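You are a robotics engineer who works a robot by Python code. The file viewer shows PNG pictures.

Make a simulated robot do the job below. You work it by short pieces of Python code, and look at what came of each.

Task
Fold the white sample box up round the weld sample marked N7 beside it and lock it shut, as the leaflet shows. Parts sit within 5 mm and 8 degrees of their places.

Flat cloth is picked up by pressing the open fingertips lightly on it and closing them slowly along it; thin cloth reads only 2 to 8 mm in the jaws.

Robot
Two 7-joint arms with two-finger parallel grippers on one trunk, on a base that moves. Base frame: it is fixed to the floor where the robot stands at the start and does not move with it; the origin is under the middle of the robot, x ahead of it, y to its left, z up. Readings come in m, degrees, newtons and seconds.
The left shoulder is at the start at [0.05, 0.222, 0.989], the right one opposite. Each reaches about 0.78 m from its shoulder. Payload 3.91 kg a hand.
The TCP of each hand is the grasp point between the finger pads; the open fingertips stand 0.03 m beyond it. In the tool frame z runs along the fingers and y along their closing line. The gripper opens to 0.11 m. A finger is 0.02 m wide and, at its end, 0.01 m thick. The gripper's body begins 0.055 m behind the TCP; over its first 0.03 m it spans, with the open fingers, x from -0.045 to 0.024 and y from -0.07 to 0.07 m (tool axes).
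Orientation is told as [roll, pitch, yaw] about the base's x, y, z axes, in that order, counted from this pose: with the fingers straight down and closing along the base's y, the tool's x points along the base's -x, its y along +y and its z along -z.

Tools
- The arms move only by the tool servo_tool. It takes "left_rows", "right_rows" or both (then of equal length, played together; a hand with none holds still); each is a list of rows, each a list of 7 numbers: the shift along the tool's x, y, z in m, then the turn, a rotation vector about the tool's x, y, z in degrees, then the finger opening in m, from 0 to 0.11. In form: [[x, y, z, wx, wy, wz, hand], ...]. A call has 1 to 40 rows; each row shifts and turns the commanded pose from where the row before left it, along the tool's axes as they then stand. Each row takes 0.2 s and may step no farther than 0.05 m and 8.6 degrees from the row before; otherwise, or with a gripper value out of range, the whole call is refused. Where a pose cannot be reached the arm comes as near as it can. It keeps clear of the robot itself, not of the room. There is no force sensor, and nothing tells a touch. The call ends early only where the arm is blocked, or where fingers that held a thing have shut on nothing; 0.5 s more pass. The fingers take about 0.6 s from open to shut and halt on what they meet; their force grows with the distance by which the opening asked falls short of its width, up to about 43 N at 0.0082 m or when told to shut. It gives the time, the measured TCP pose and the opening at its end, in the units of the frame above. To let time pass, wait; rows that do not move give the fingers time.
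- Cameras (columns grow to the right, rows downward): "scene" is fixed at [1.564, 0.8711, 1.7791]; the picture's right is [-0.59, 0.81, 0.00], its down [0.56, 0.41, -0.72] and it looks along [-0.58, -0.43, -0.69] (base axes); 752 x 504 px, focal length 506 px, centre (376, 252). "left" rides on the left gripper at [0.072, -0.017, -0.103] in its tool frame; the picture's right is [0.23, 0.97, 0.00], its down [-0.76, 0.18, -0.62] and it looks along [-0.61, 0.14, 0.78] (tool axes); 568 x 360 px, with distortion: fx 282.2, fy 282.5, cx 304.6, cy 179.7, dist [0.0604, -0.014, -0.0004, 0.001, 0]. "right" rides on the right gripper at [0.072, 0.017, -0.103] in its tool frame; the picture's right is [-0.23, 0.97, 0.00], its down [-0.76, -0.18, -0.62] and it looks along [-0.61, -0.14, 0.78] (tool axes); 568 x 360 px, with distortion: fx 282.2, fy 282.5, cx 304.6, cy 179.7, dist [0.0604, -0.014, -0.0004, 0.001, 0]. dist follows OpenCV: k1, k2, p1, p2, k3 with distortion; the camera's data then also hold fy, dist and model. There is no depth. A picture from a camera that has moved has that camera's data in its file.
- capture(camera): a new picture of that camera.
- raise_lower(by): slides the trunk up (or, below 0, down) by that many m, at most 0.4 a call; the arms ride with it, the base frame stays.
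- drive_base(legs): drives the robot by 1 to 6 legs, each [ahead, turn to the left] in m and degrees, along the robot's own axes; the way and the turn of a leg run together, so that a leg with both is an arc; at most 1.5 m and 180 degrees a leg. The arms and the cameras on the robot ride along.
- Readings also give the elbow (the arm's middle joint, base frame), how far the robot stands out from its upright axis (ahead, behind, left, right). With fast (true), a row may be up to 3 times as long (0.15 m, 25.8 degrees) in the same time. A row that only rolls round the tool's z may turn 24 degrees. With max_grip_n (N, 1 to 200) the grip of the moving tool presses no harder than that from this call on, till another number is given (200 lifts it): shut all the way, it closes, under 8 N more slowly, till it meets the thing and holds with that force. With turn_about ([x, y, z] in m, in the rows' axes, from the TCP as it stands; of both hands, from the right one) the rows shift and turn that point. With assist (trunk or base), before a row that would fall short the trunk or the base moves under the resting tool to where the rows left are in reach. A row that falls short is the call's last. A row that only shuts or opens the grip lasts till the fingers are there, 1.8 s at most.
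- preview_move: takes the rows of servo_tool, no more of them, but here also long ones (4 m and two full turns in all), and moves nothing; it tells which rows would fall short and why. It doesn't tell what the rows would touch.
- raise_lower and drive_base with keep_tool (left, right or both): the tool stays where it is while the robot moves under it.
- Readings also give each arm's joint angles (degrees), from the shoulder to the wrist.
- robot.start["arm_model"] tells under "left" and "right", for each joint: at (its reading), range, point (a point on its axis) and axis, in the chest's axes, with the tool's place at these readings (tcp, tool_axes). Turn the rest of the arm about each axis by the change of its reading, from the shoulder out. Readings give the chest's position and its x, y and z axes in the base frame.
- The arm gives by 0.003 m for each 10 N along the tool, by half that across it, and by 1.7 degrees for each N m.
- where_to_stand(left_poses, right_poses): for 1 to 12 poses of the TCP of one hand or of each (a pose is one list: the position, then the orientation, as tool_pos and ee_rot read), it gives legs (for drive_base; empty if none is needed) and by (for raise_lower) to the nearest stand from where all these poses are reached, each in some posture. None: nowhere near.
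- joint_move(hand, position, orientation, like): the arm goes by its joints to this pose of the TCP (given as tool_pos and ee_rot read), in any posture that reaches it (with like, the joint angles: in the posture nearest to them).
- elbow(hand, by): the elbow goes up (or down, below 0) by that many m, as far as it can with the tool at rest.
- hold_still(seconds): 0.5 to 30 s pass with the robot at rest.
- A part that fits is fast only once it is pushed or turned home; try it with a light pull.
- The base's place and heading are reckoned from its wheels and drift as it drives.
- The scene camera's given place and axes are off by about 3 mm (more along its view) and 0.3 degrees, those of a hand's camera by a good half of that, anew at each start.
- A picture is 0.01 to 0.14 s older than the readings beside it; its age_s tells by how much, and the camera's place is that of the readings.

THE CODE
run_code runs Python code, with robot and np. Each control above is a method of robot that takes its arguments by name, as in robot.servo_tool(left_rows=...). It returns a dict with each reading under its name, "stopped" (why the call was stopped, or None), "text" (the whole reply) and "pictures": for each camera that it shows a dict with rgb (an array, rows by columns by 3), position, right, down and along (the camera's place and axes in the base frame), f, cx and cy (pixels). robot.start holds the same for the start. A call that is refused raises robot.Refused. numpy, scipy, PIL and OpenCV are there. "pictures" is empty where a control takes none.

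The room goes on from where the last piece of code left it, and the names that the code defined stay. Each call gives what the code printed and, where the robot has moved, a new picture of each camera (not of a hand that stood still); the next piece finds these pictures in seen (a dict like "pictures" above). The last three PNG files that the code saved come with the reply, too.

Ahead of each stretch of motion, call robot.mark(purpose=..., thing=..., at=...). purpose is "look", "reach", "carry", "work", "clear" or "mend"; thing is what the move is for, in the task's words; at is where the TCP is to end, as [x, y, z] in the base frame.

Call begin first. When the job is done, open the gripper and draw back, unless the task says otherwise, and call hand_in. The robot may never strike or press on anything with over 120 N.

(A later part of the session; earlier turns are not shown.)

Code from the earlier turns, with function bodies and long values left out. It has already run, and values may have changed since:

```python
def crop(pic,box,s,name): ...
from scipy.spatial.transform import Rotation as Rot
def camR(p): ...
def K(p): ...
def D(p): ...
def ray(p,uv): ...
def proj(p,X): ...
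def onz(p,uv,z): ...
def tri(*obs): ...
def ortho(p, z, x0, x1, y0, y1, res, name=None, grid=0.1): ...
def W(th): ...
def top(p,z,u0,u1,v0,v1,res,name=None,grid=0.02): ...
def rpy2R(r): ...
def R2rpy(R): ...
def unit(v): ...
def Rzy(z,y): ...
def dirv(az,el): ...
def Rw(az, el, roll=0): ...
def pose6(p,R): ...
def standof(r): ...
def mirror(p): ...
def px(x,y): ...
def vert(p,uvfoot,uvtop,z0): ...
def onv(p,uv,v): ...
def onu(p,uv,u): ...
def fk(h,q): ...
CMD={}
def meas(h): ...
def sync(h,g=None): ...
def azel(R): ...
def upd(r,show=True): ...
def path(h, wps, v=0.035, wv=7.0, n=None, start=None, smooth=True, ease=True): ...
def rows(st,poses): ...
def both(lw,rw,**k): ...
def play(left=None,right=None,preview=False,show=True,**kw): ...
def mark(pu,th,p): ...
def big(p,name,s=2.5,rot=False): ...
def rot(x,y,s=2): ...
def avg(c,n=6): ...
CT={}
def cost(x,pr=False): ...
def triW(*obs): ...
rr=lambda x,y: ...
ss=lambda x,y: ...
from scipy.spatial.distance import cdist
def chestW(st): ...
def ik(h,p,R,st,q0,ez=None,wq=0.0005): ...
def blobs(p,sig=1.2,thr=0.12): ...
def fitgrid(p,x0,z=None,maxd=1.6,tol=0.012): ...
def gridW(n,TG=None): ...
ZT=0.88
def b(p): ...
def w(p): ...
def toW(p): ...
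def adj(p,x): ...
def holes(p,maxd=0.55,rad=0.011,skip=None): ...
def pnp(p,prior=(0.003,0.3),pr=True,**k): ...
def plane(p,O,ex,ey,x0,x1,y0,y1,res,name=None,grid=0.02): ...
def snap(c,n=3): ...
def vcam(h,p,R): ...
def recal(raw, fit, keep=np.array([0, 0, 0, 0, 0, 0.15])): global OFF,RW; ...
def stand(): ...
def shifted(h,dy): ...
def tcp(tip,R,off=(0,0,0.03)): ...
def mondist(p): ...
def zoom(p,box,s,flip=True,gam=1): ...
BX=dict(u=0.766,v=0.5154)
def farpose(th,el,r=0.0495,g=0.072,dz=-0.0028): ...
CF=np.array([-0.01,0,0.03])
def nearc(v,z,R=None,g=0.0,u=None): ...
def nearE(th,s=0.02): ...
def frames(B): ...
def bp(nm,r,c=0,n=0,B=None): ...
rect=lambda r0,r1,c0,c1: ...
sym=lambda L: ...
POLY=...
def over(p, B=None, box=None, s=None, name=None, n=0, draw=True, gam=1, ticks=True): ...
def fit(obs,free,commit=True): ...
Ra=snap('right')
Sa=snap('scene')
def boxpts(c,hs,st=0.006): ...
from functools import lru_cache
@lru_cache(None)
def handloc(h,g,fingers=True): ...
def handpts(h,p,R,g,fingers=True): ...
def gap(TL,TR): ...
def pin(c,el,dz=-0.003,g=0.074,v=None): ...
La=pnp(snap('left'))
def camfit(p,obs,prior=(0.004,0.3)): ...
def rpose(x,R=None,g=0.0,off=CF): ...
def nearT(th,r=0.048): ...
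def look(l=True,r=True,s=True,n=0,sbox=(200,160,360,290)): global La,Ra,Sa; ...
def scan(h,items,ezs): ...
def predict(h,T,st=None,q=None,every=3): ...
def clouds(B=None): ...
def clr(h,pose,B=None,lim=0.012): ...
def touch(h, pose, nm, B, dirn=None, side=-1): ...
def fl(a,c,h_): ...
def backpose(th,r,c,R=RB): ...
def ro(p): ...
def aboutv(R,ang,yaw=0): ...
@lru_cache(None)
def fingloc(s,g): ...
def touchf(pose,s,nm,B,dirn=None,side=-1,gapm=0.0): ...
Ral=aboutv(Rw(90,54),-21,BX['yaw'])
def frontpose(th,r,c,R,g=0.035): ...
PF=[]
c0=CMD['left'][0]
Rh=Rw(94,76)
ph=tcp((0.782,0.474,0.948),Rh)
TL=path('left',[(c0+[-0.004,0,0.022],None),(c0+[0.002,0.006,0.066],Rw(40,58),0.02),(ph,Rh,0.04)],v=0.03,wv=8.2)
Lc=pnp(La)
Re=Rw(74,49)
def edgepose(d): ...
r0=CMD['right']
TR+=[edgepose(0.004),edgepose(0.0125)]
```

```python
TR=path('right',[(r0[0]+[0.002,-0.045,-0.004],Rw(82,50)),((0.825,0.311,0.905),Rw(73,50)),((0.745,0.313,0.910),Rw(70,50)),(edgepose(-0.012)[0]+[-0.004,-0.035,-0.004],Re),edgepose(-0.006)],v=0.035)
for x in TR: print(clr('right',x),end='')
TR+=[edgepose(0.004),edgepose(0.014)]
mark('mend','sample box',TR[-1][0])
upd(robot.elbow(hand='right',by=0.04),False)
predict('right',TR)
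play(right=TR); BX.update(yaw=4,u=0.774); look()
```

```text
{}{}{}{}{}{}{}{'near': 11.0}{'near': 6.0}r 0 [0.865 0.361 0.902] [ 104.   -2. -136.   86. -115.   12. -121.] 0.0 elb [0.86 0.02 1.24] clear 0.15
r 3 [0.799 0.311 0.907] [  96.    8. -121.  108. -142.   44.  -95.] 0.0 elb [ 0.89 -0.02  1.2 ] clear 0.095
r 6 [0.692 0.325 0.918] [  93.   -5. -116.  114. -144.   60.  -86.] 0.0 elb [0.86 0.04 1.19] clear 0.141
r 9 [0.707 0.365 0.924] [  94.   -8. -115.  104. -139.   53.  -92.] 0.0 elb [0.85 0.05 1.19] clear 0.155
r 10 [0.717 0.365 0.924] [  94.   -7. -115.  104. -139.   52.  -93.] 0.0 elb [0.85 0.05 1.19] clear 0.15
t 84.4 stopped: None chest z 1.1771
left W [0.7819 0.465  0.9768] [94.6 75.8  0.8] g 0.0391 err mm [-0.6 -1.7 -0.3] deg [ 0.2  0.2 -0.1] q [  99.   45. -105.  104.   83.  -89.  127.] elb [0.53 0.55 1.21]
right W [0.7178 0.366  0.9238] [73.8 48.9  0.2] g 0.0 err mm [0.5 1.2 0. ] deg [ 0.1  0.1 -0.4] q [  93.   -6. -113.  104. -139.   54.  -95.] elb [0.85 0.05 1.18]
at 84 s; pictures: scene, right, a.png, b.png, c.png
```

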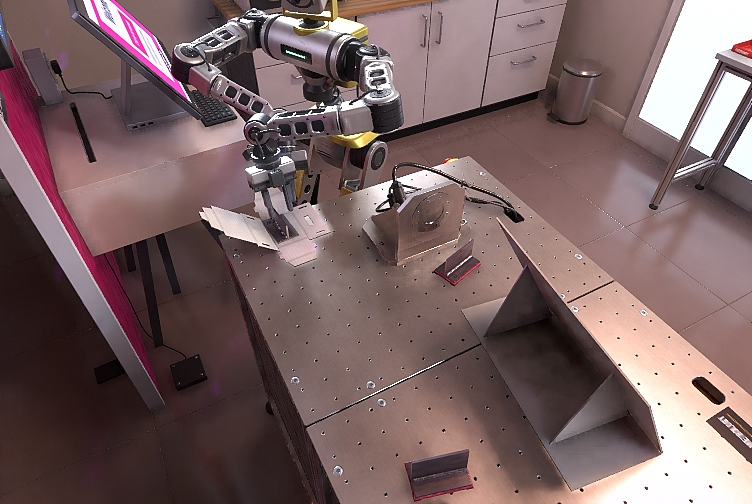

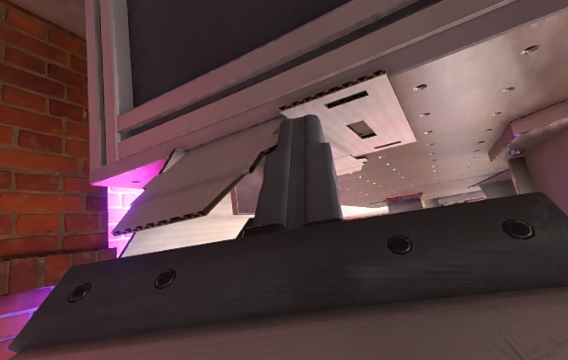

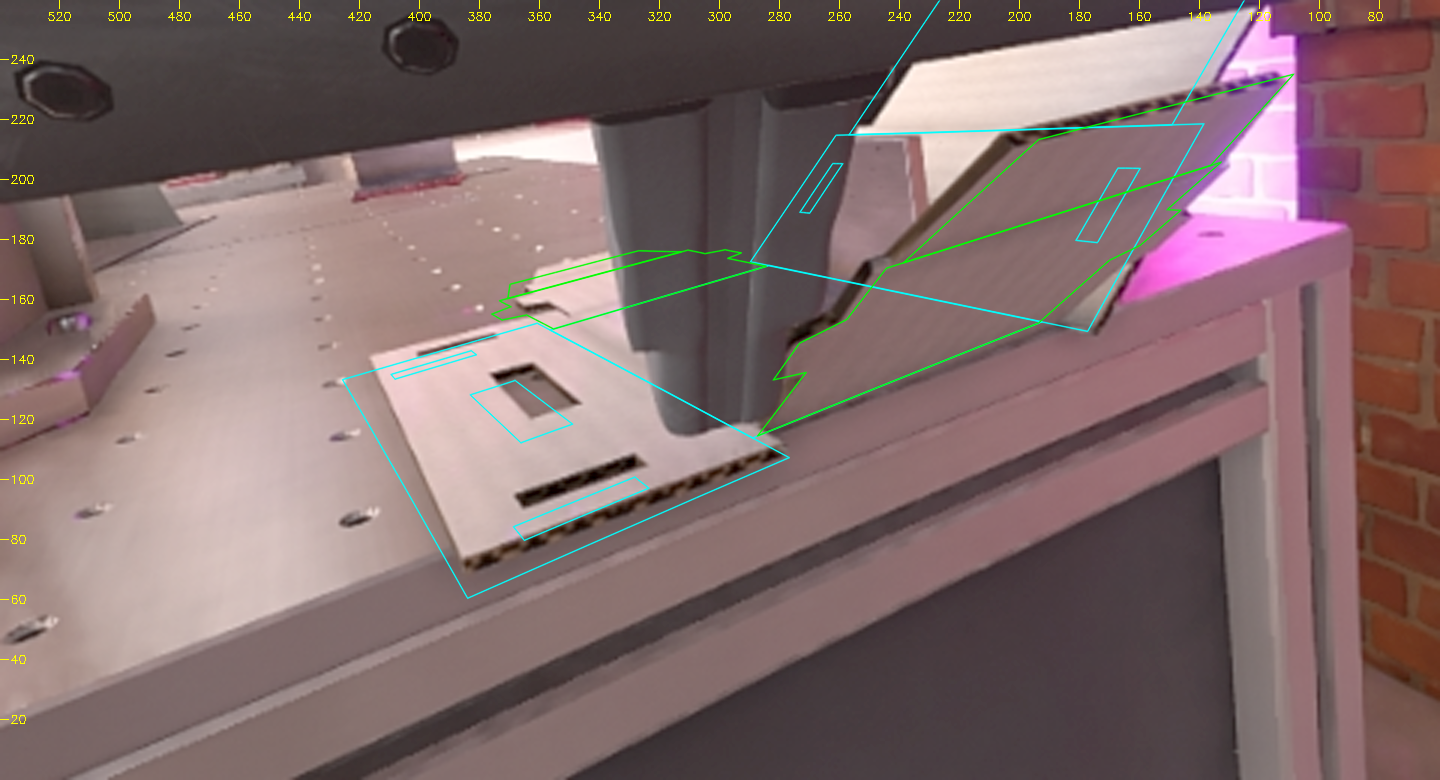

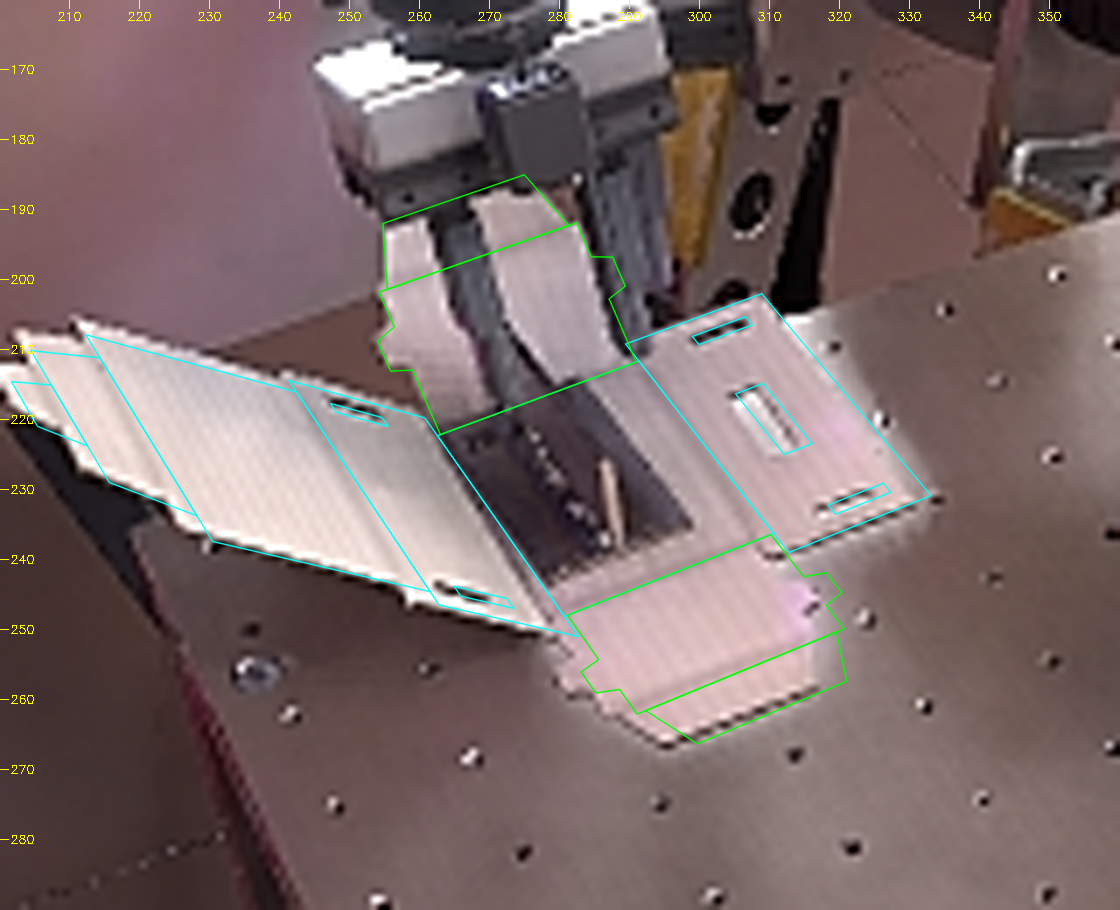

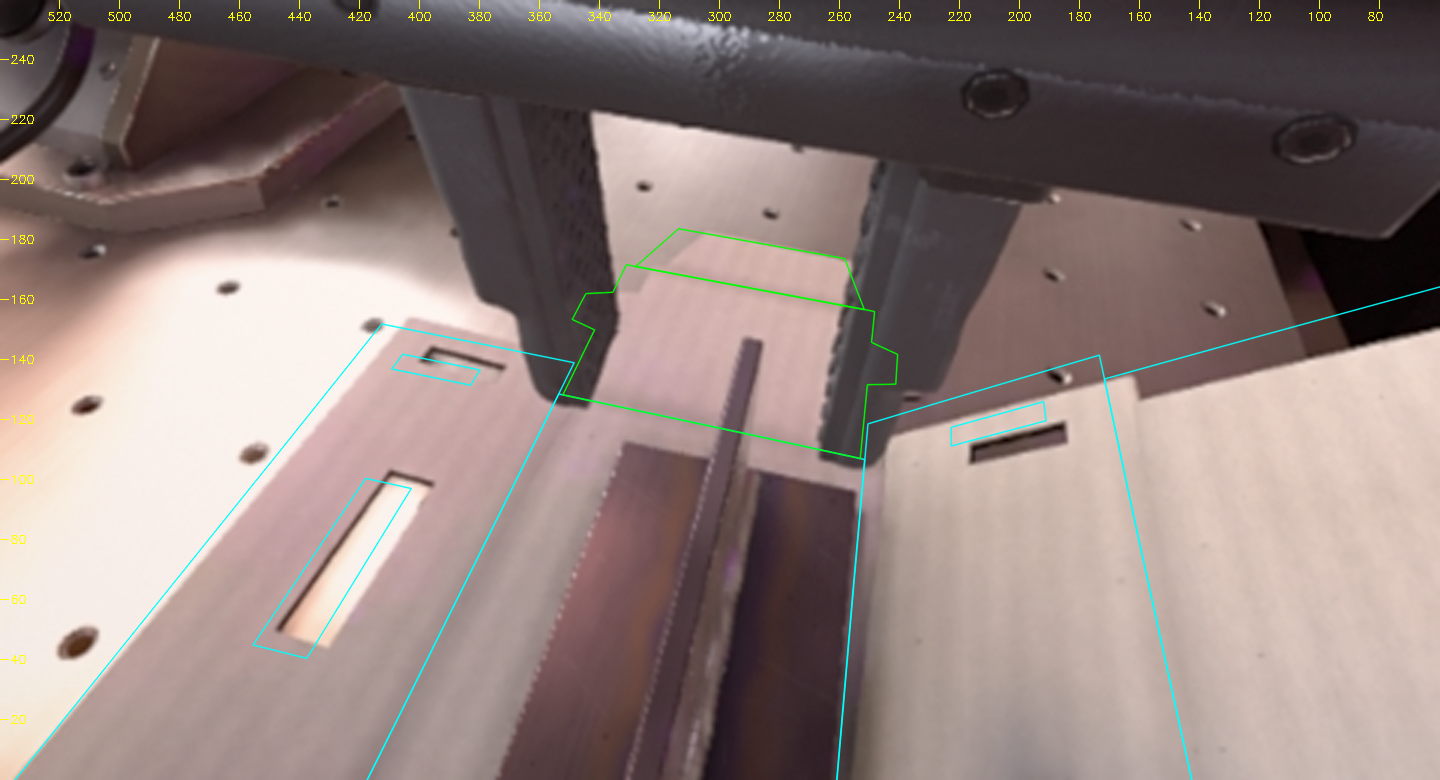

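```python
Lc=pnp(La); Rc=pnp(Ra)
Rc=camfit(Ra,[((0.615,0.425,ZT),(28,630)),((0.665,0.425,ZT),(358,518)),((0.615,0.475,ZT),(93,511)),((0.665,0.475,ZT),(345,436)),((0.615,0.525,ZT),(129,438)),((0.915,0.425,ZT),(1211,234))])
fit([(Lc,('front',0.06,0.0714,0.001),(408,318)),(Lc,('front',0.0355,0.021,0.001),(390,470)),(Lc,('front',0.0355,-0.021,0.001),(276,630)),(Lc,('back',0.0622,0.0714,0.001),(1134,375)),(Lc,('back',0.0245,0.0557,0.001),(969,465)),(Sa,('fd',0.0245,0.0295,0),(665,745)),(Rc,('front',0.06,-0.0714,0),(466,566)),(Rc,('front',0.001,-0.0714,0),(780,451)),(Rc,('nd',0.0245,-0.0295,0),(1008,140)),(Sa,('lid',0.0885,-0.0635,0),(74,320))],['u','v','yaw','back','near'])
s1,s2=[onz(Lc,Lc['inv'](*xy),0.886) for xy in [(622,443),(857,491)]]; s3=onz(Lc,Lc['inv'](498,778),0.886)
syaw=np.degrees(np.arctan2(*(s1-s3)[[1,0]]))-90; sc=(s1+s2)/2-dirv(90+syaw,0)*0.05; print(s1,s2,syaw,sc,W(BX['yaw']).T@(sc-fl(0,0,0.006)))
print('ear',bp('front',0.06,-0.0714))
```

```text
pnp n 9 mm [2.1 0.3 1.3] deg [0.03 0.01 0.08] rms 0.24
pnp n 4 mm [-0.2 -0.5  0.1] deg [-0.08 -0.09 -0.07] rms 0.32
cam mm [ 1.  -1.2  0.1] [-0.02 -0.07  0.14] [ 0.  -0.3 -0.3  0.3  0.4 -0.   0.3  0.2 -0.5 -0.1  0.1 -0.1]
{'u': 0.7794, 'v': 0.4608, 'yaw': 1.1708, 'back': 40.0453, 'near': 42.5971} res [-1.5  0.1 -0.5  0.1 -0.2  0.3  1.4 -0.2 -1.6  1.  -0.3  1.3  0.3 -3.1  0.3 -0.1 -0.6  0.5 -0.2  0.7]
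[0.7534 0.5034 0.886 ] [0.8137 0.5089 0.886 ] 4.813633902536054 [0.7877 0.4563 0.886 ] [ 0.0082 -0.0047  0.    ]
ear [0.6784 0.3873 0.881 ]
at 84 s; pictures: none, as the robot has not moved
```

```python
r0=CMD['right']; Rf=Rw(70,49)
pw_=tcp((0.684,0.368,0.893),Rf,(-0.01,0.018,0.03))
TR=[[r0[0]+[0.008,0,0],r0[1],0.0]]*2; TR+=path('right',[((0.695,0.35,0.922),Rw(72,49),0.012),(pw_,Rf,0.036)],start=TR[-1],v=0.025)
for x in TR: print(clr('right',x),end='')
play(right=TR[:2],show=False); mark('reach','sample box, front wall',pw_); play(right=TR[2:])
BX.update(yaw=3.7,u=0.783); look()
```

```text
{'near': 1.0, 'nd': 3.0}{'near': 1.0, 'nd': 3.0}{'near': 2.0, 'nd': 11.0}{}{}{}t 86.2 stopped: None chest z 1.1772
left W [0.782  0.465  0.9768] [95.1 75.8  1.2] g 0.0391 err mm [-0.5 -1.8 -0.3] deg [ 0.2  0.3 -0. ] q [  99.   45. -105.  104.   83.  -89.  127.] elb [0.53 0.55 1.21]
right W [0.6918 0.335  0.9089] [70.  48.8  0.1] g 0.0355 err mm [ 0.2 -1.3 -0.2] deg [ 0.2  0.  -0.1] q [  90.   -6. -115.  111. -145.   63.  -85.] elb [0.85 0.05 1.17]
at 86 s; pictures: scene, right, a.png, b.png, c.png
```

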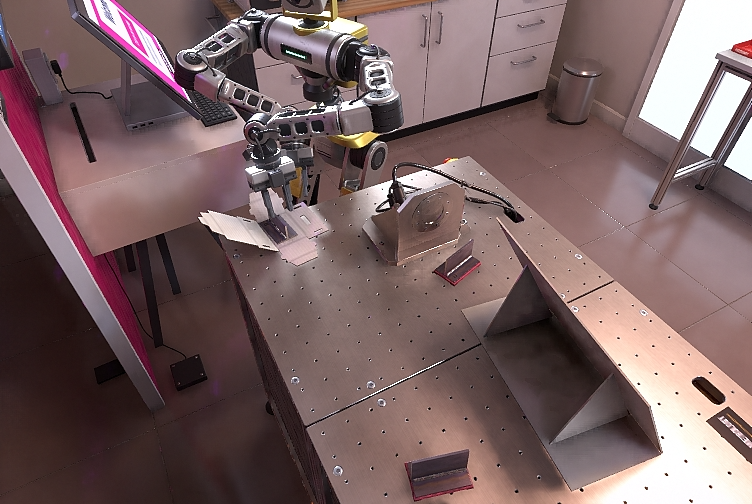

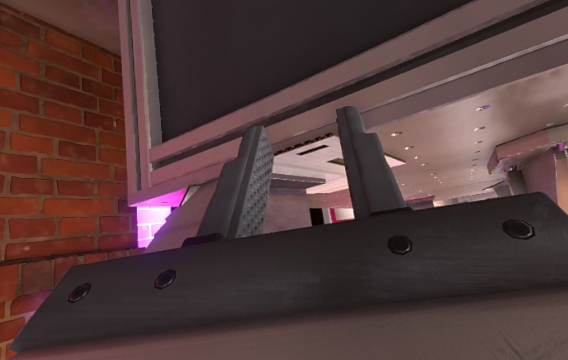

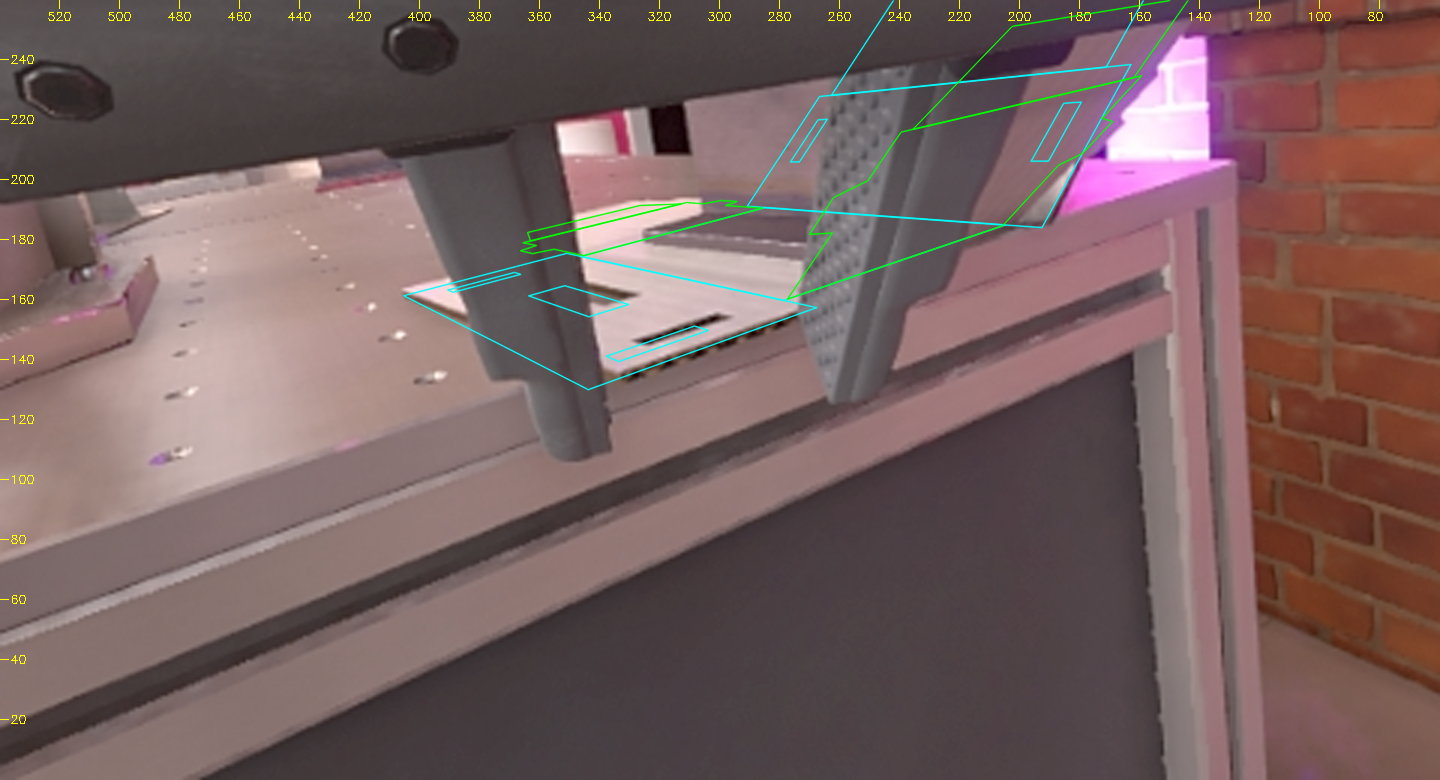

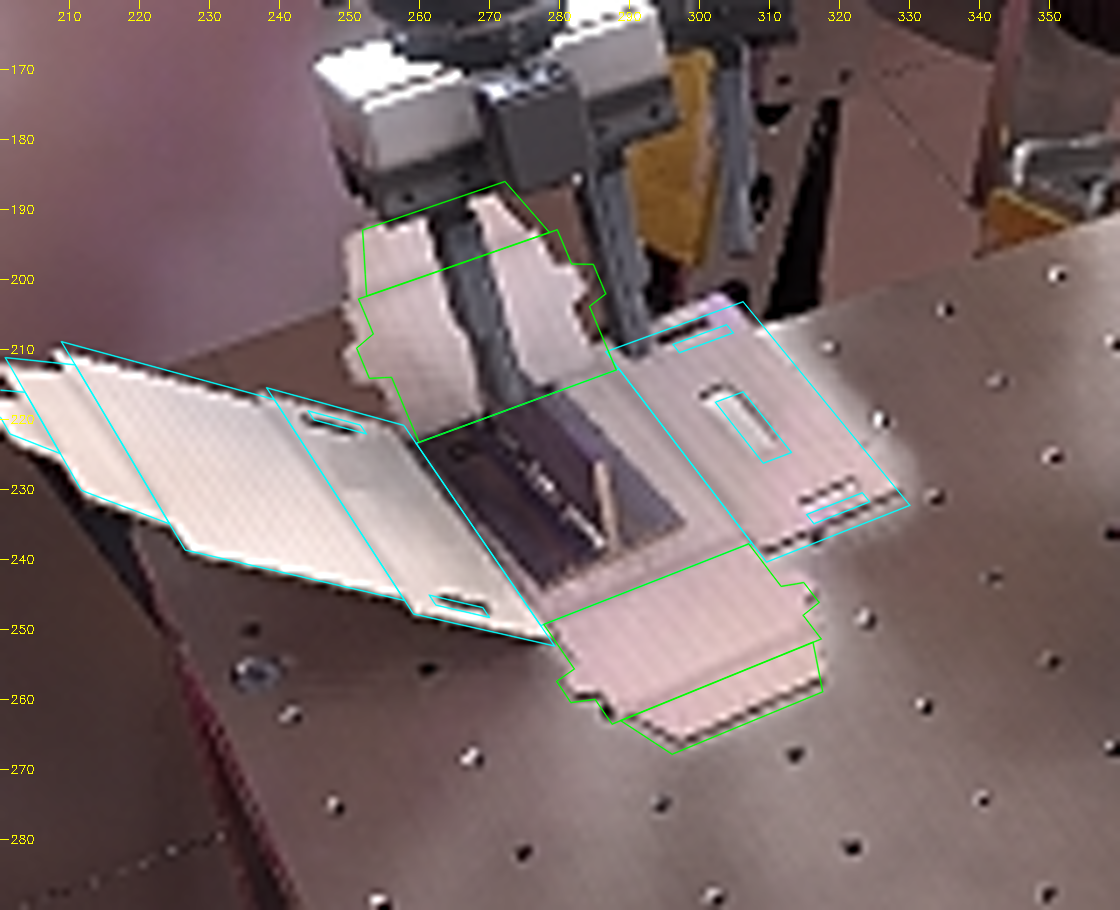

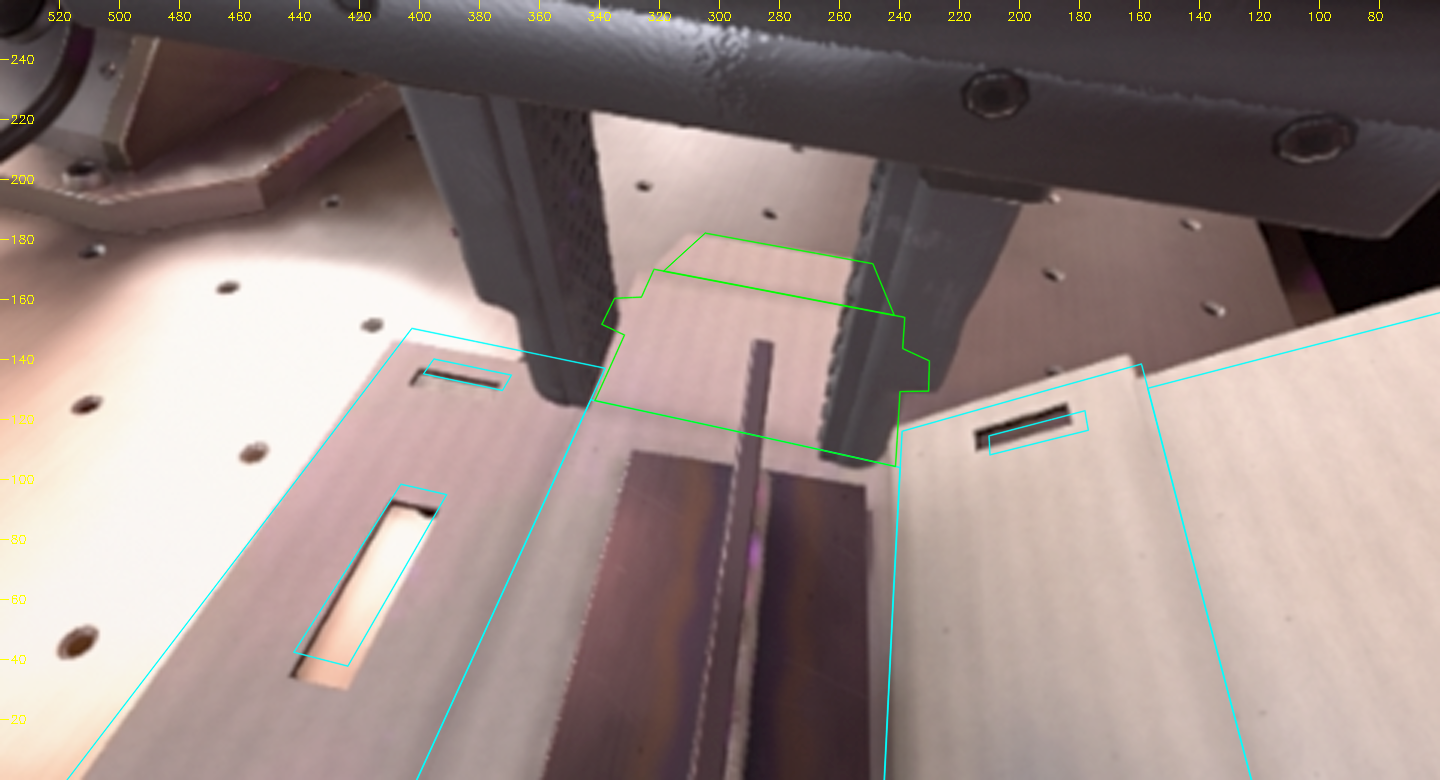

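```python
Lc=pnp(La)
fit([(Lc,('front',0.06,0.0714,0.001),(393,341)),(Lc,('front',0.0355,0.021,0.001),(391,499)),(Lc,('front',0.0355,-0.021,0.001),(290,677)),(Lc,('back',0.0622,0.0714,0.001),(1129,354)),(Lc,('back',0.0245,0.0557,0.001),(975,452)),(Sa,('fd',0.0245,0.0295,0),(682,744)),(Sa,('front',0.06,-0.0714,0),(722,294)),(Sa,('lid',0.0885,-0.0635,0),(52,345))],['u','v','yaw','back'])
s1,s2=[onz(Lc,Lc['inv'](*xy),0.886) for xy in [(631,451),(866,486)]]; s3=onz(Lc,Lc['inv'](541,778),0.886)
syaw=np.degrees(np.arctan2(*(s1-s3)[[1,0]]))-90; sc=(s1+s2)/2-dirv(90+syaw,0)*0.05; print(syaw,sc,W(BX['yaw']).T@(sc-fl(0,0,0.006)),'ear',bp('front',0.06,-0.0714))
FO=dict(left=np.array([0,-0.0015,0.0005]),right=np.array([0.0006,-0.0005,-0.003]))
def toolof(h,cam):
    R=camR(cam).T@CT[h][1]; return cam['position']-R@(CT[h][0]-FO[h]),R
LOFF=toolof('left',Lc)[0]-CMD['left'][0]; print('LOFF',LOFF)
Rs=Rw(90+syaw,76); pg=tcp(sc+dirv(90+syaw,0)*0.012+[0,0,0.028],Rs)-LOFF*0.5
mark('mend','weld sample N7',pg)
play(left=path('left',[(pg+[0,0,0.018],Rs,0.03),(pg,Rs,0.025)],v=0.022)+[[pg,Rs,0.0]],show=False)
M=W(BX['yaw']-syaw); pn=fl(0,0,0.006)+M@(pg-sc); Rn=M@Rs
up=np.array([0,0,0.003])
play(left=[[pg+up,Rs,0],[pn+up,Rn,0],[pn+up*0.7,Rn,0],[pn-[0,0,0.006],Rn,0]])
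look()
```

```text
pnp n 10 mm [2.3 0.4 1.3] deg [0.01 0.03 0.11] rms 0.26
{'u': 0.7859, 'v': 0.4597, 'yaw': 6.0452, 'back': 40.8639} res [-0.9  0.2  0.  -0.5  0.9 -0.1  1.3 -0.2 -1.5  0.5 -0.4  0.9  0.2  0.7  0.2  0.6]
8.388990692850626 [0.7935 0.4569 0.886 ] [ 0.0072 -0.0036  0.    ] ear [0.6915 0.3779 0.881 ]
LOFF [ 0.0014 -0.0023  0.0023]
t 88.8 stopped: None chest z 1.1771
left W [0.7864 0.4665 0.9423] [96.2 75.9 -0. ] g 0.0045 err mm [1.6 0.9 6.3] deg [0.1 0.  0.2] q [  95.   44. -106.  102.   80.  -86.  130.] elb [0.54 0.55 1.19]
right W [0.6917 0.3345 0.9097] [69.8 48.7 -0. ] g 0.0355 err mm [ 0.1 -1.8  0.6] deg [ 0.3 -0.1 -0.2] q [  90.   -6. -115.  111. -145.   63.  -85.] elb [0.85 0.05 1.17]
at 89 s; pictures: scene, left, a.png, b.png, c.png
```

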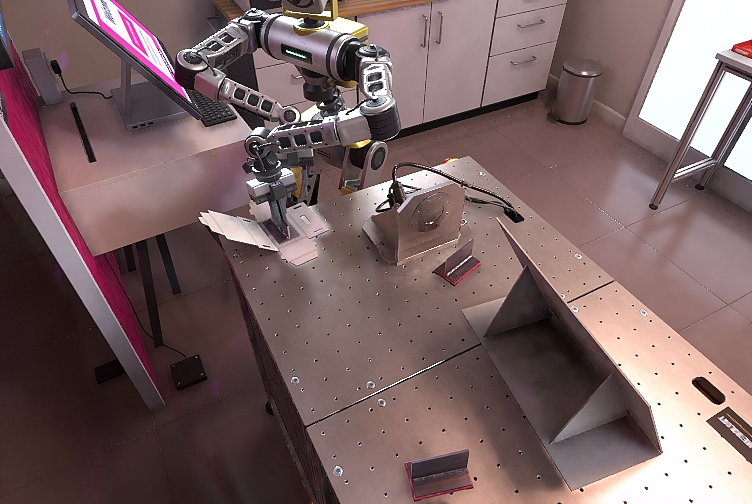

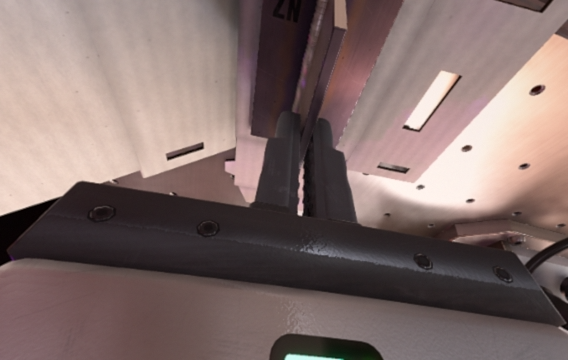

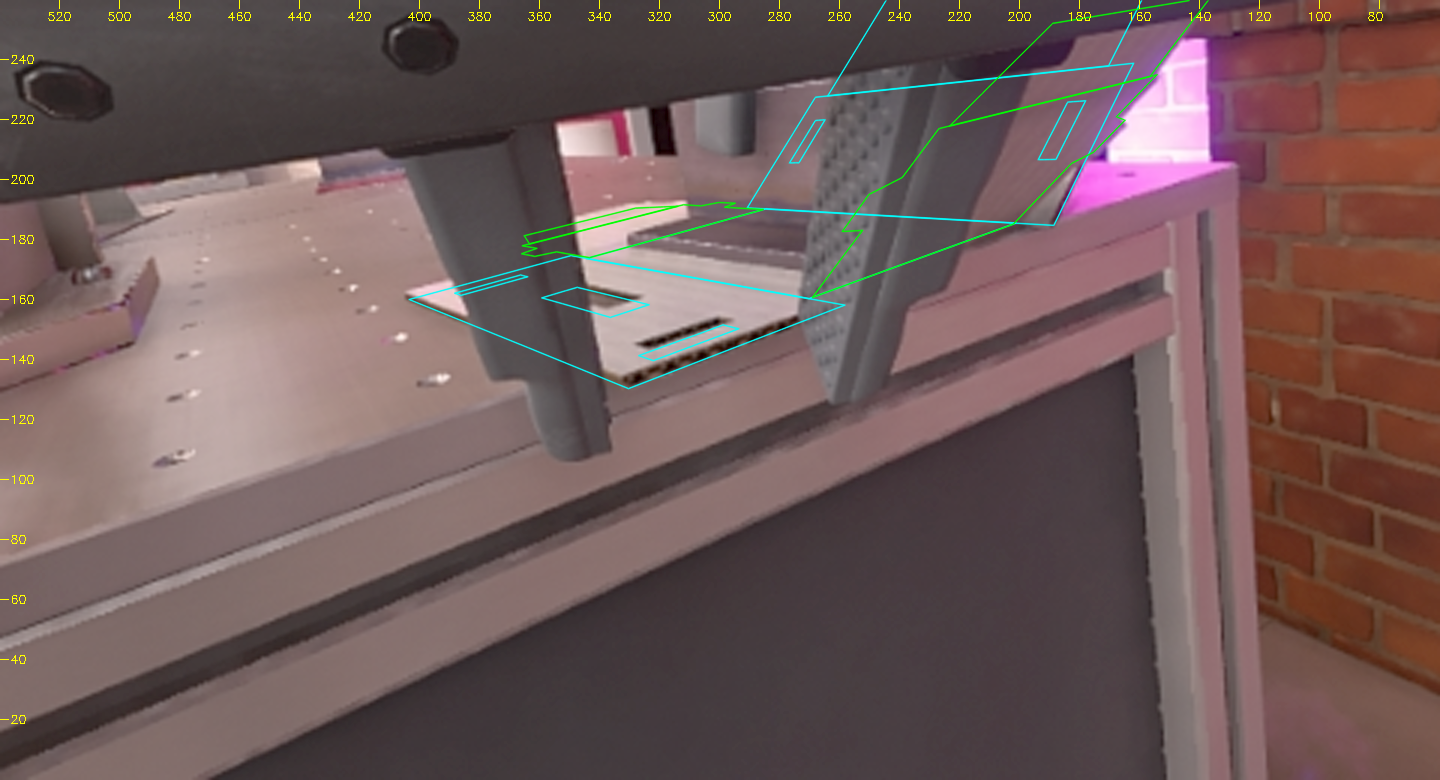

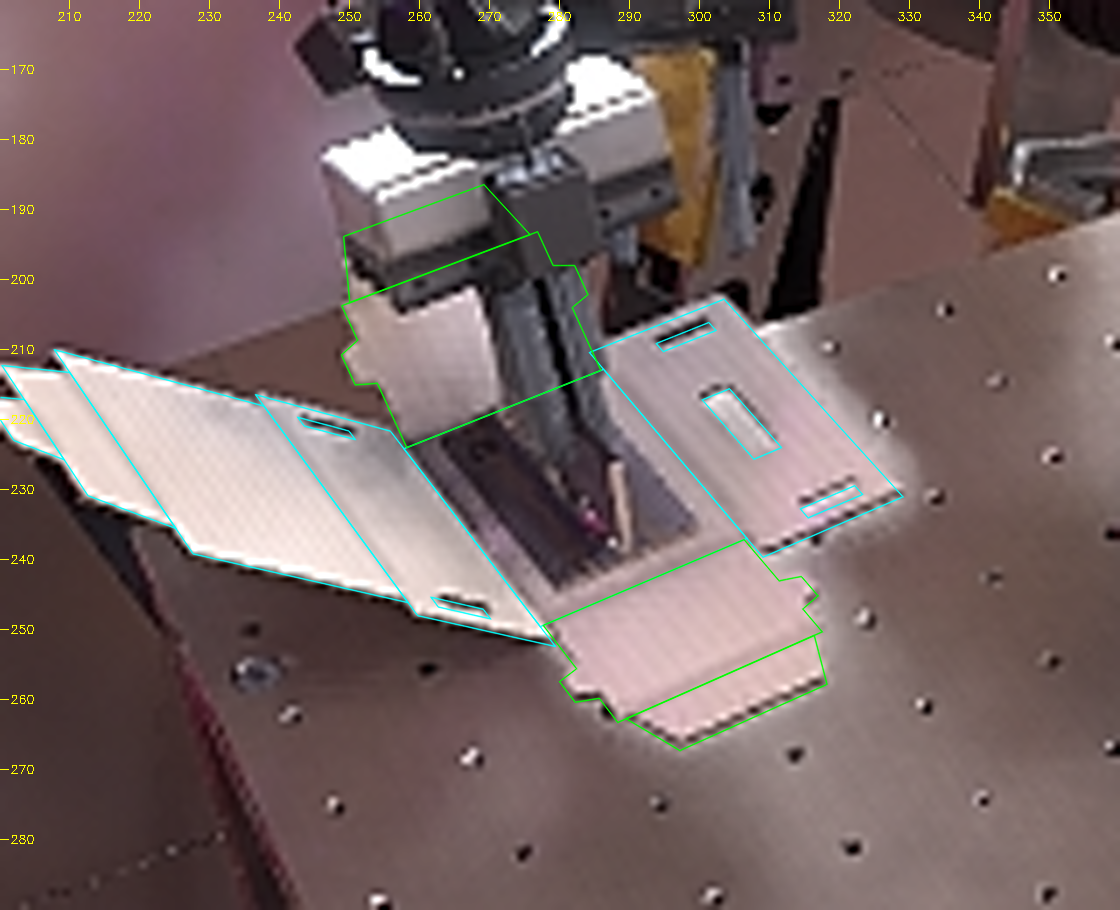

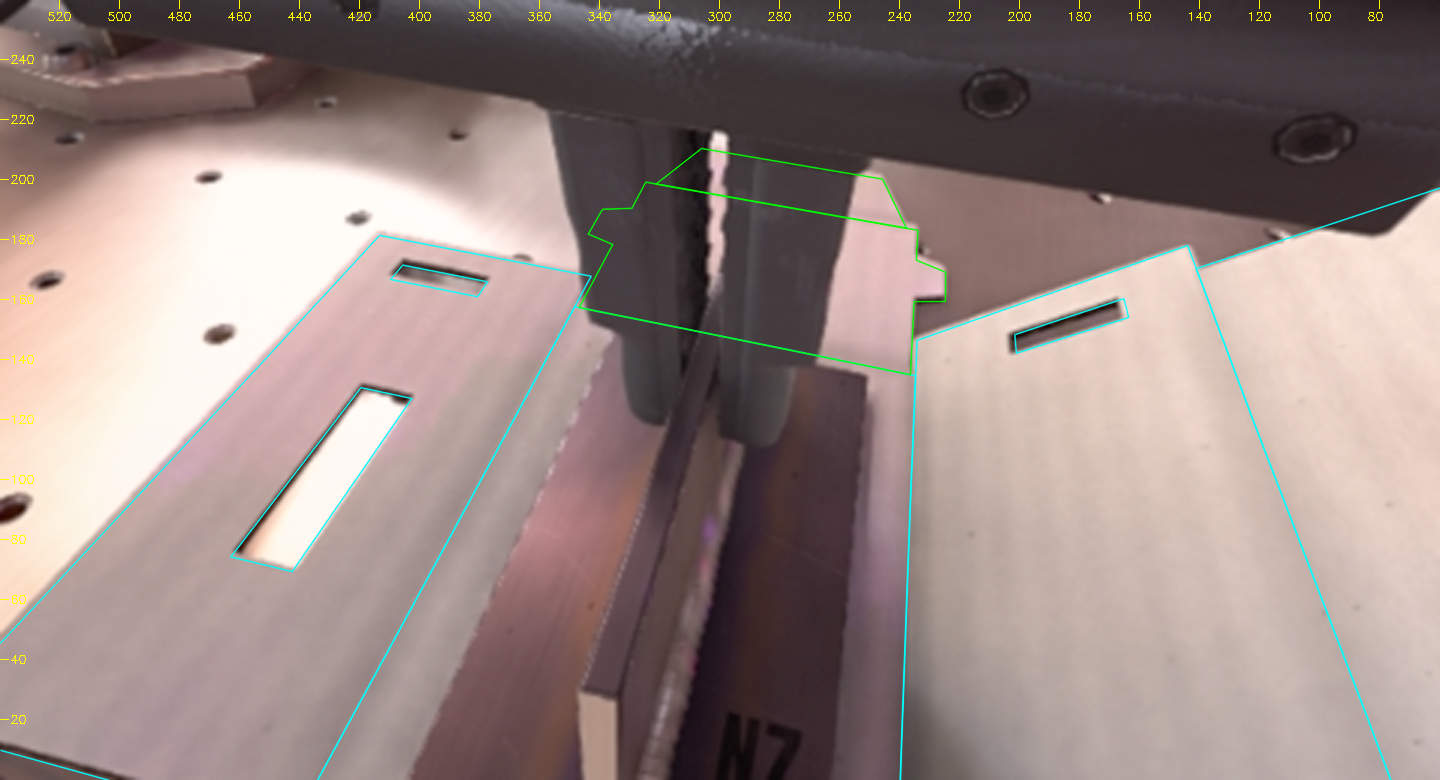

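```python
s2=onz(La,La['inv'](867,376),0.886); print('sample far-back corner',W(BX['yaw']).T@(s2-fl(0,0,0.006)))
yw=BX['yaw']; Ral=aboutv(Rw(90,52),-21,yw); print(azel(Ral))
PF=[]
for th,r,c,R,g in [(-4,0.052,-0.0625,Rw(68,49,0),0.036),(10,0.053,-0.0625,Rw(67,49,0),0.036),(24,0.055,-0.0625,Rw(67,49,-7),0.034),(38,0.056,-0.061,Rw(68,49,-15),0.03),(52,0.055,-0.058,Rw(69,48,-23),0.027),(64,0.053,-0.055,Rw(70,48,-29),0.022),(69,0.048,-0.047,Ral,0.016),(69,0.037,-0.033,Ral,0.013)]:
    p,B=frontpose(th,r,c,R,g); PF.append((p,B)); X=fingloc(-1,g)@R.T+p[0]
    print(th,np.round(p[0],4),touchf.at,clr('right',p,B),'other finger',round(cdist(X,clouds(B)['front']).min()*1e3,1),gap(None,[p]))
pinF=[tcp(bp('front',0.037,-0.033,0,dict(BX,front=69)),Ral,CF),Ral,0.0]
predict('right',[p for p,B in PF]+[pinF],every=4);
```

```text
sample far-back corner [0.031  0.0505 0.    ]
[ 71.4  47.4 -31.9]
-4 [0.706  0.3557 0.8802] [ 0.06 -0.07] {'front': 1.0, 'table': 8.0} other finger 16.2 [82]
10 [0.7025 0.3553 0.8962] [ 0.059 -0.071] {'front': 1.0, 'table': 8.0} other finger 10.3 [77]
24 [0.7048 0.3569 0.9162] [ 0.06  -0.067] {'front': 1.0, 'near': 6.0} other finger 10.5 [62]
38 [0.7116 0.3611 0.9325] [ 0.059 -0.064] {'front': 1.0, 'near': 3.0} other finger 14.2 [47]
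52 [0.7214 0.3665 0.9427] [ 0.059 -0.062] {'front': 1.0} other finger 16.9 [36]
64 [0.7309 0.3718 0.948 ] [ 0.059 -0.06 ] {'front': 1.0} other finger 18.0 [26]
69 [0.7345 0.3805 0.9446] [ 0.056 -0.069] {'front': 1.0} other finger 15.0 [21]
69 [0.7356 0.3947 0.9338] [ 0.059 -0.05 ] {'front': 1.0} other finger 12.0 [20]
r 0 [0.706 0.356 0.88 ] [  86.   -9. -117.  103. -147.   60.  -86.] 0.0 elb [0.85 0.06 1.15] clear 0.143
r 4 [0.721 0.366 0.943] [ 101.   -9. -116.  105. -136.   54. -108.] 0.0 elb [0.84 0.06 1.22] clear 0.175
r 8 [0.73  0.394 0.932] [ 101.  -12. -119.   98. -135.   46. -119.] 0.0 elb [0.83 0.07 1.22] clear 0.192
at 89 s; pictures: none, as the robot has not moved
```

```python
ROFF=np.array([0.001,0.0005,0.0005])
PF[0]=frontpose(-4,0.052,-0.060,Rw(68,49,0),0.036); PF[1]=frontpose(10,0.053,-0.060,Rw(67,49,0),0.036)
TR=[[np.array([0.702,0.343,0.888]),Rw(69,49),0.036]]+[ro(p) for p,B in PF]+[ro([pinF[0],Ral,0.013]),ro(pinF)]
TR[-2][0]=TR[-1][0]=(ro(PF[-1][0])[0]+ro(pinF)[0])/2
print(clr('right',TR[0]))
mark('work','sample box, front wall',TR[-1][0])
play(right=TR); BX.update(front=72); look()
```

```text
{'front': 7.0}
Traceback (most recent call last):
  File "code78", line 8, in <module>
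    play(right=TR); BX.update(front=72); look()
    ~~~~^^^^^^^^^^
  File "code10", line 62, in play
    r=robot.servo_tool(**{h+'_rows':rows(CMD[h],T[h][i:i+40]) for h in T},**kw)
Refused: row 5 steps farther than a row can; nothing moved
at 89 s; pictures: scene
```

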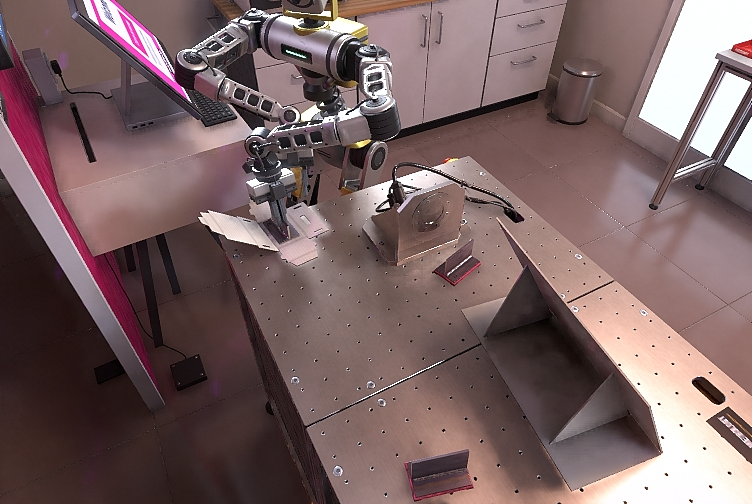

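```python
def nsub(A,B): return int(max(1,np.ceil(np.linalg.norm(B[0]-A[0])/0.049),np.ceil(np.degrees(Rot.from_matrix(A[1].T@B[1]).magnitude())/8.5)))
def lerp(A,B,t): return [A[0]+(B[0]-A[0])*t,A[1]@Rot.from_rotvec(Rot.from_matrix(A[1].T@B[1]).as_rotvec()*t).as_matrix(),A[2]+(B[2]-A[2])*t]
def sub(h,T):
    out=[];A=CMD[h]
    for B in T:
        n=nsub(A,B); out+=[lerp(A,B,(i+1)/n) for i in range(n-1)]+[B]; A=B
    return out
play(right=sub('right',TR)); BX.update(front=72); look()
```

```text
t 92.4 stopped: None chest z 1.1768
left W [0.7861 0.4645 0.9423] [95.  75.8 -1.2] g 0.0045 err mm [ 1.4 -1.1  6.3] deg [ 0.2 -0.3  0.1] q [  95.   44. -106.  102.   80.  -86.  130.] elb [0.54 0.55 1.19]
right W [0.732  0.3935 0.9318] [ 70.7  47.3 -32.4] g 0.0003 err mm [ 0.  -0.4 -0.6] deg [-0.1 -0.3 -0.4] q [ 102.  -13. -119.   97. -134.   46. -119.] elb [0.83 0.07 1.22]
at 92 s; pictures: scene, right, a.png, b.png, c.png
```

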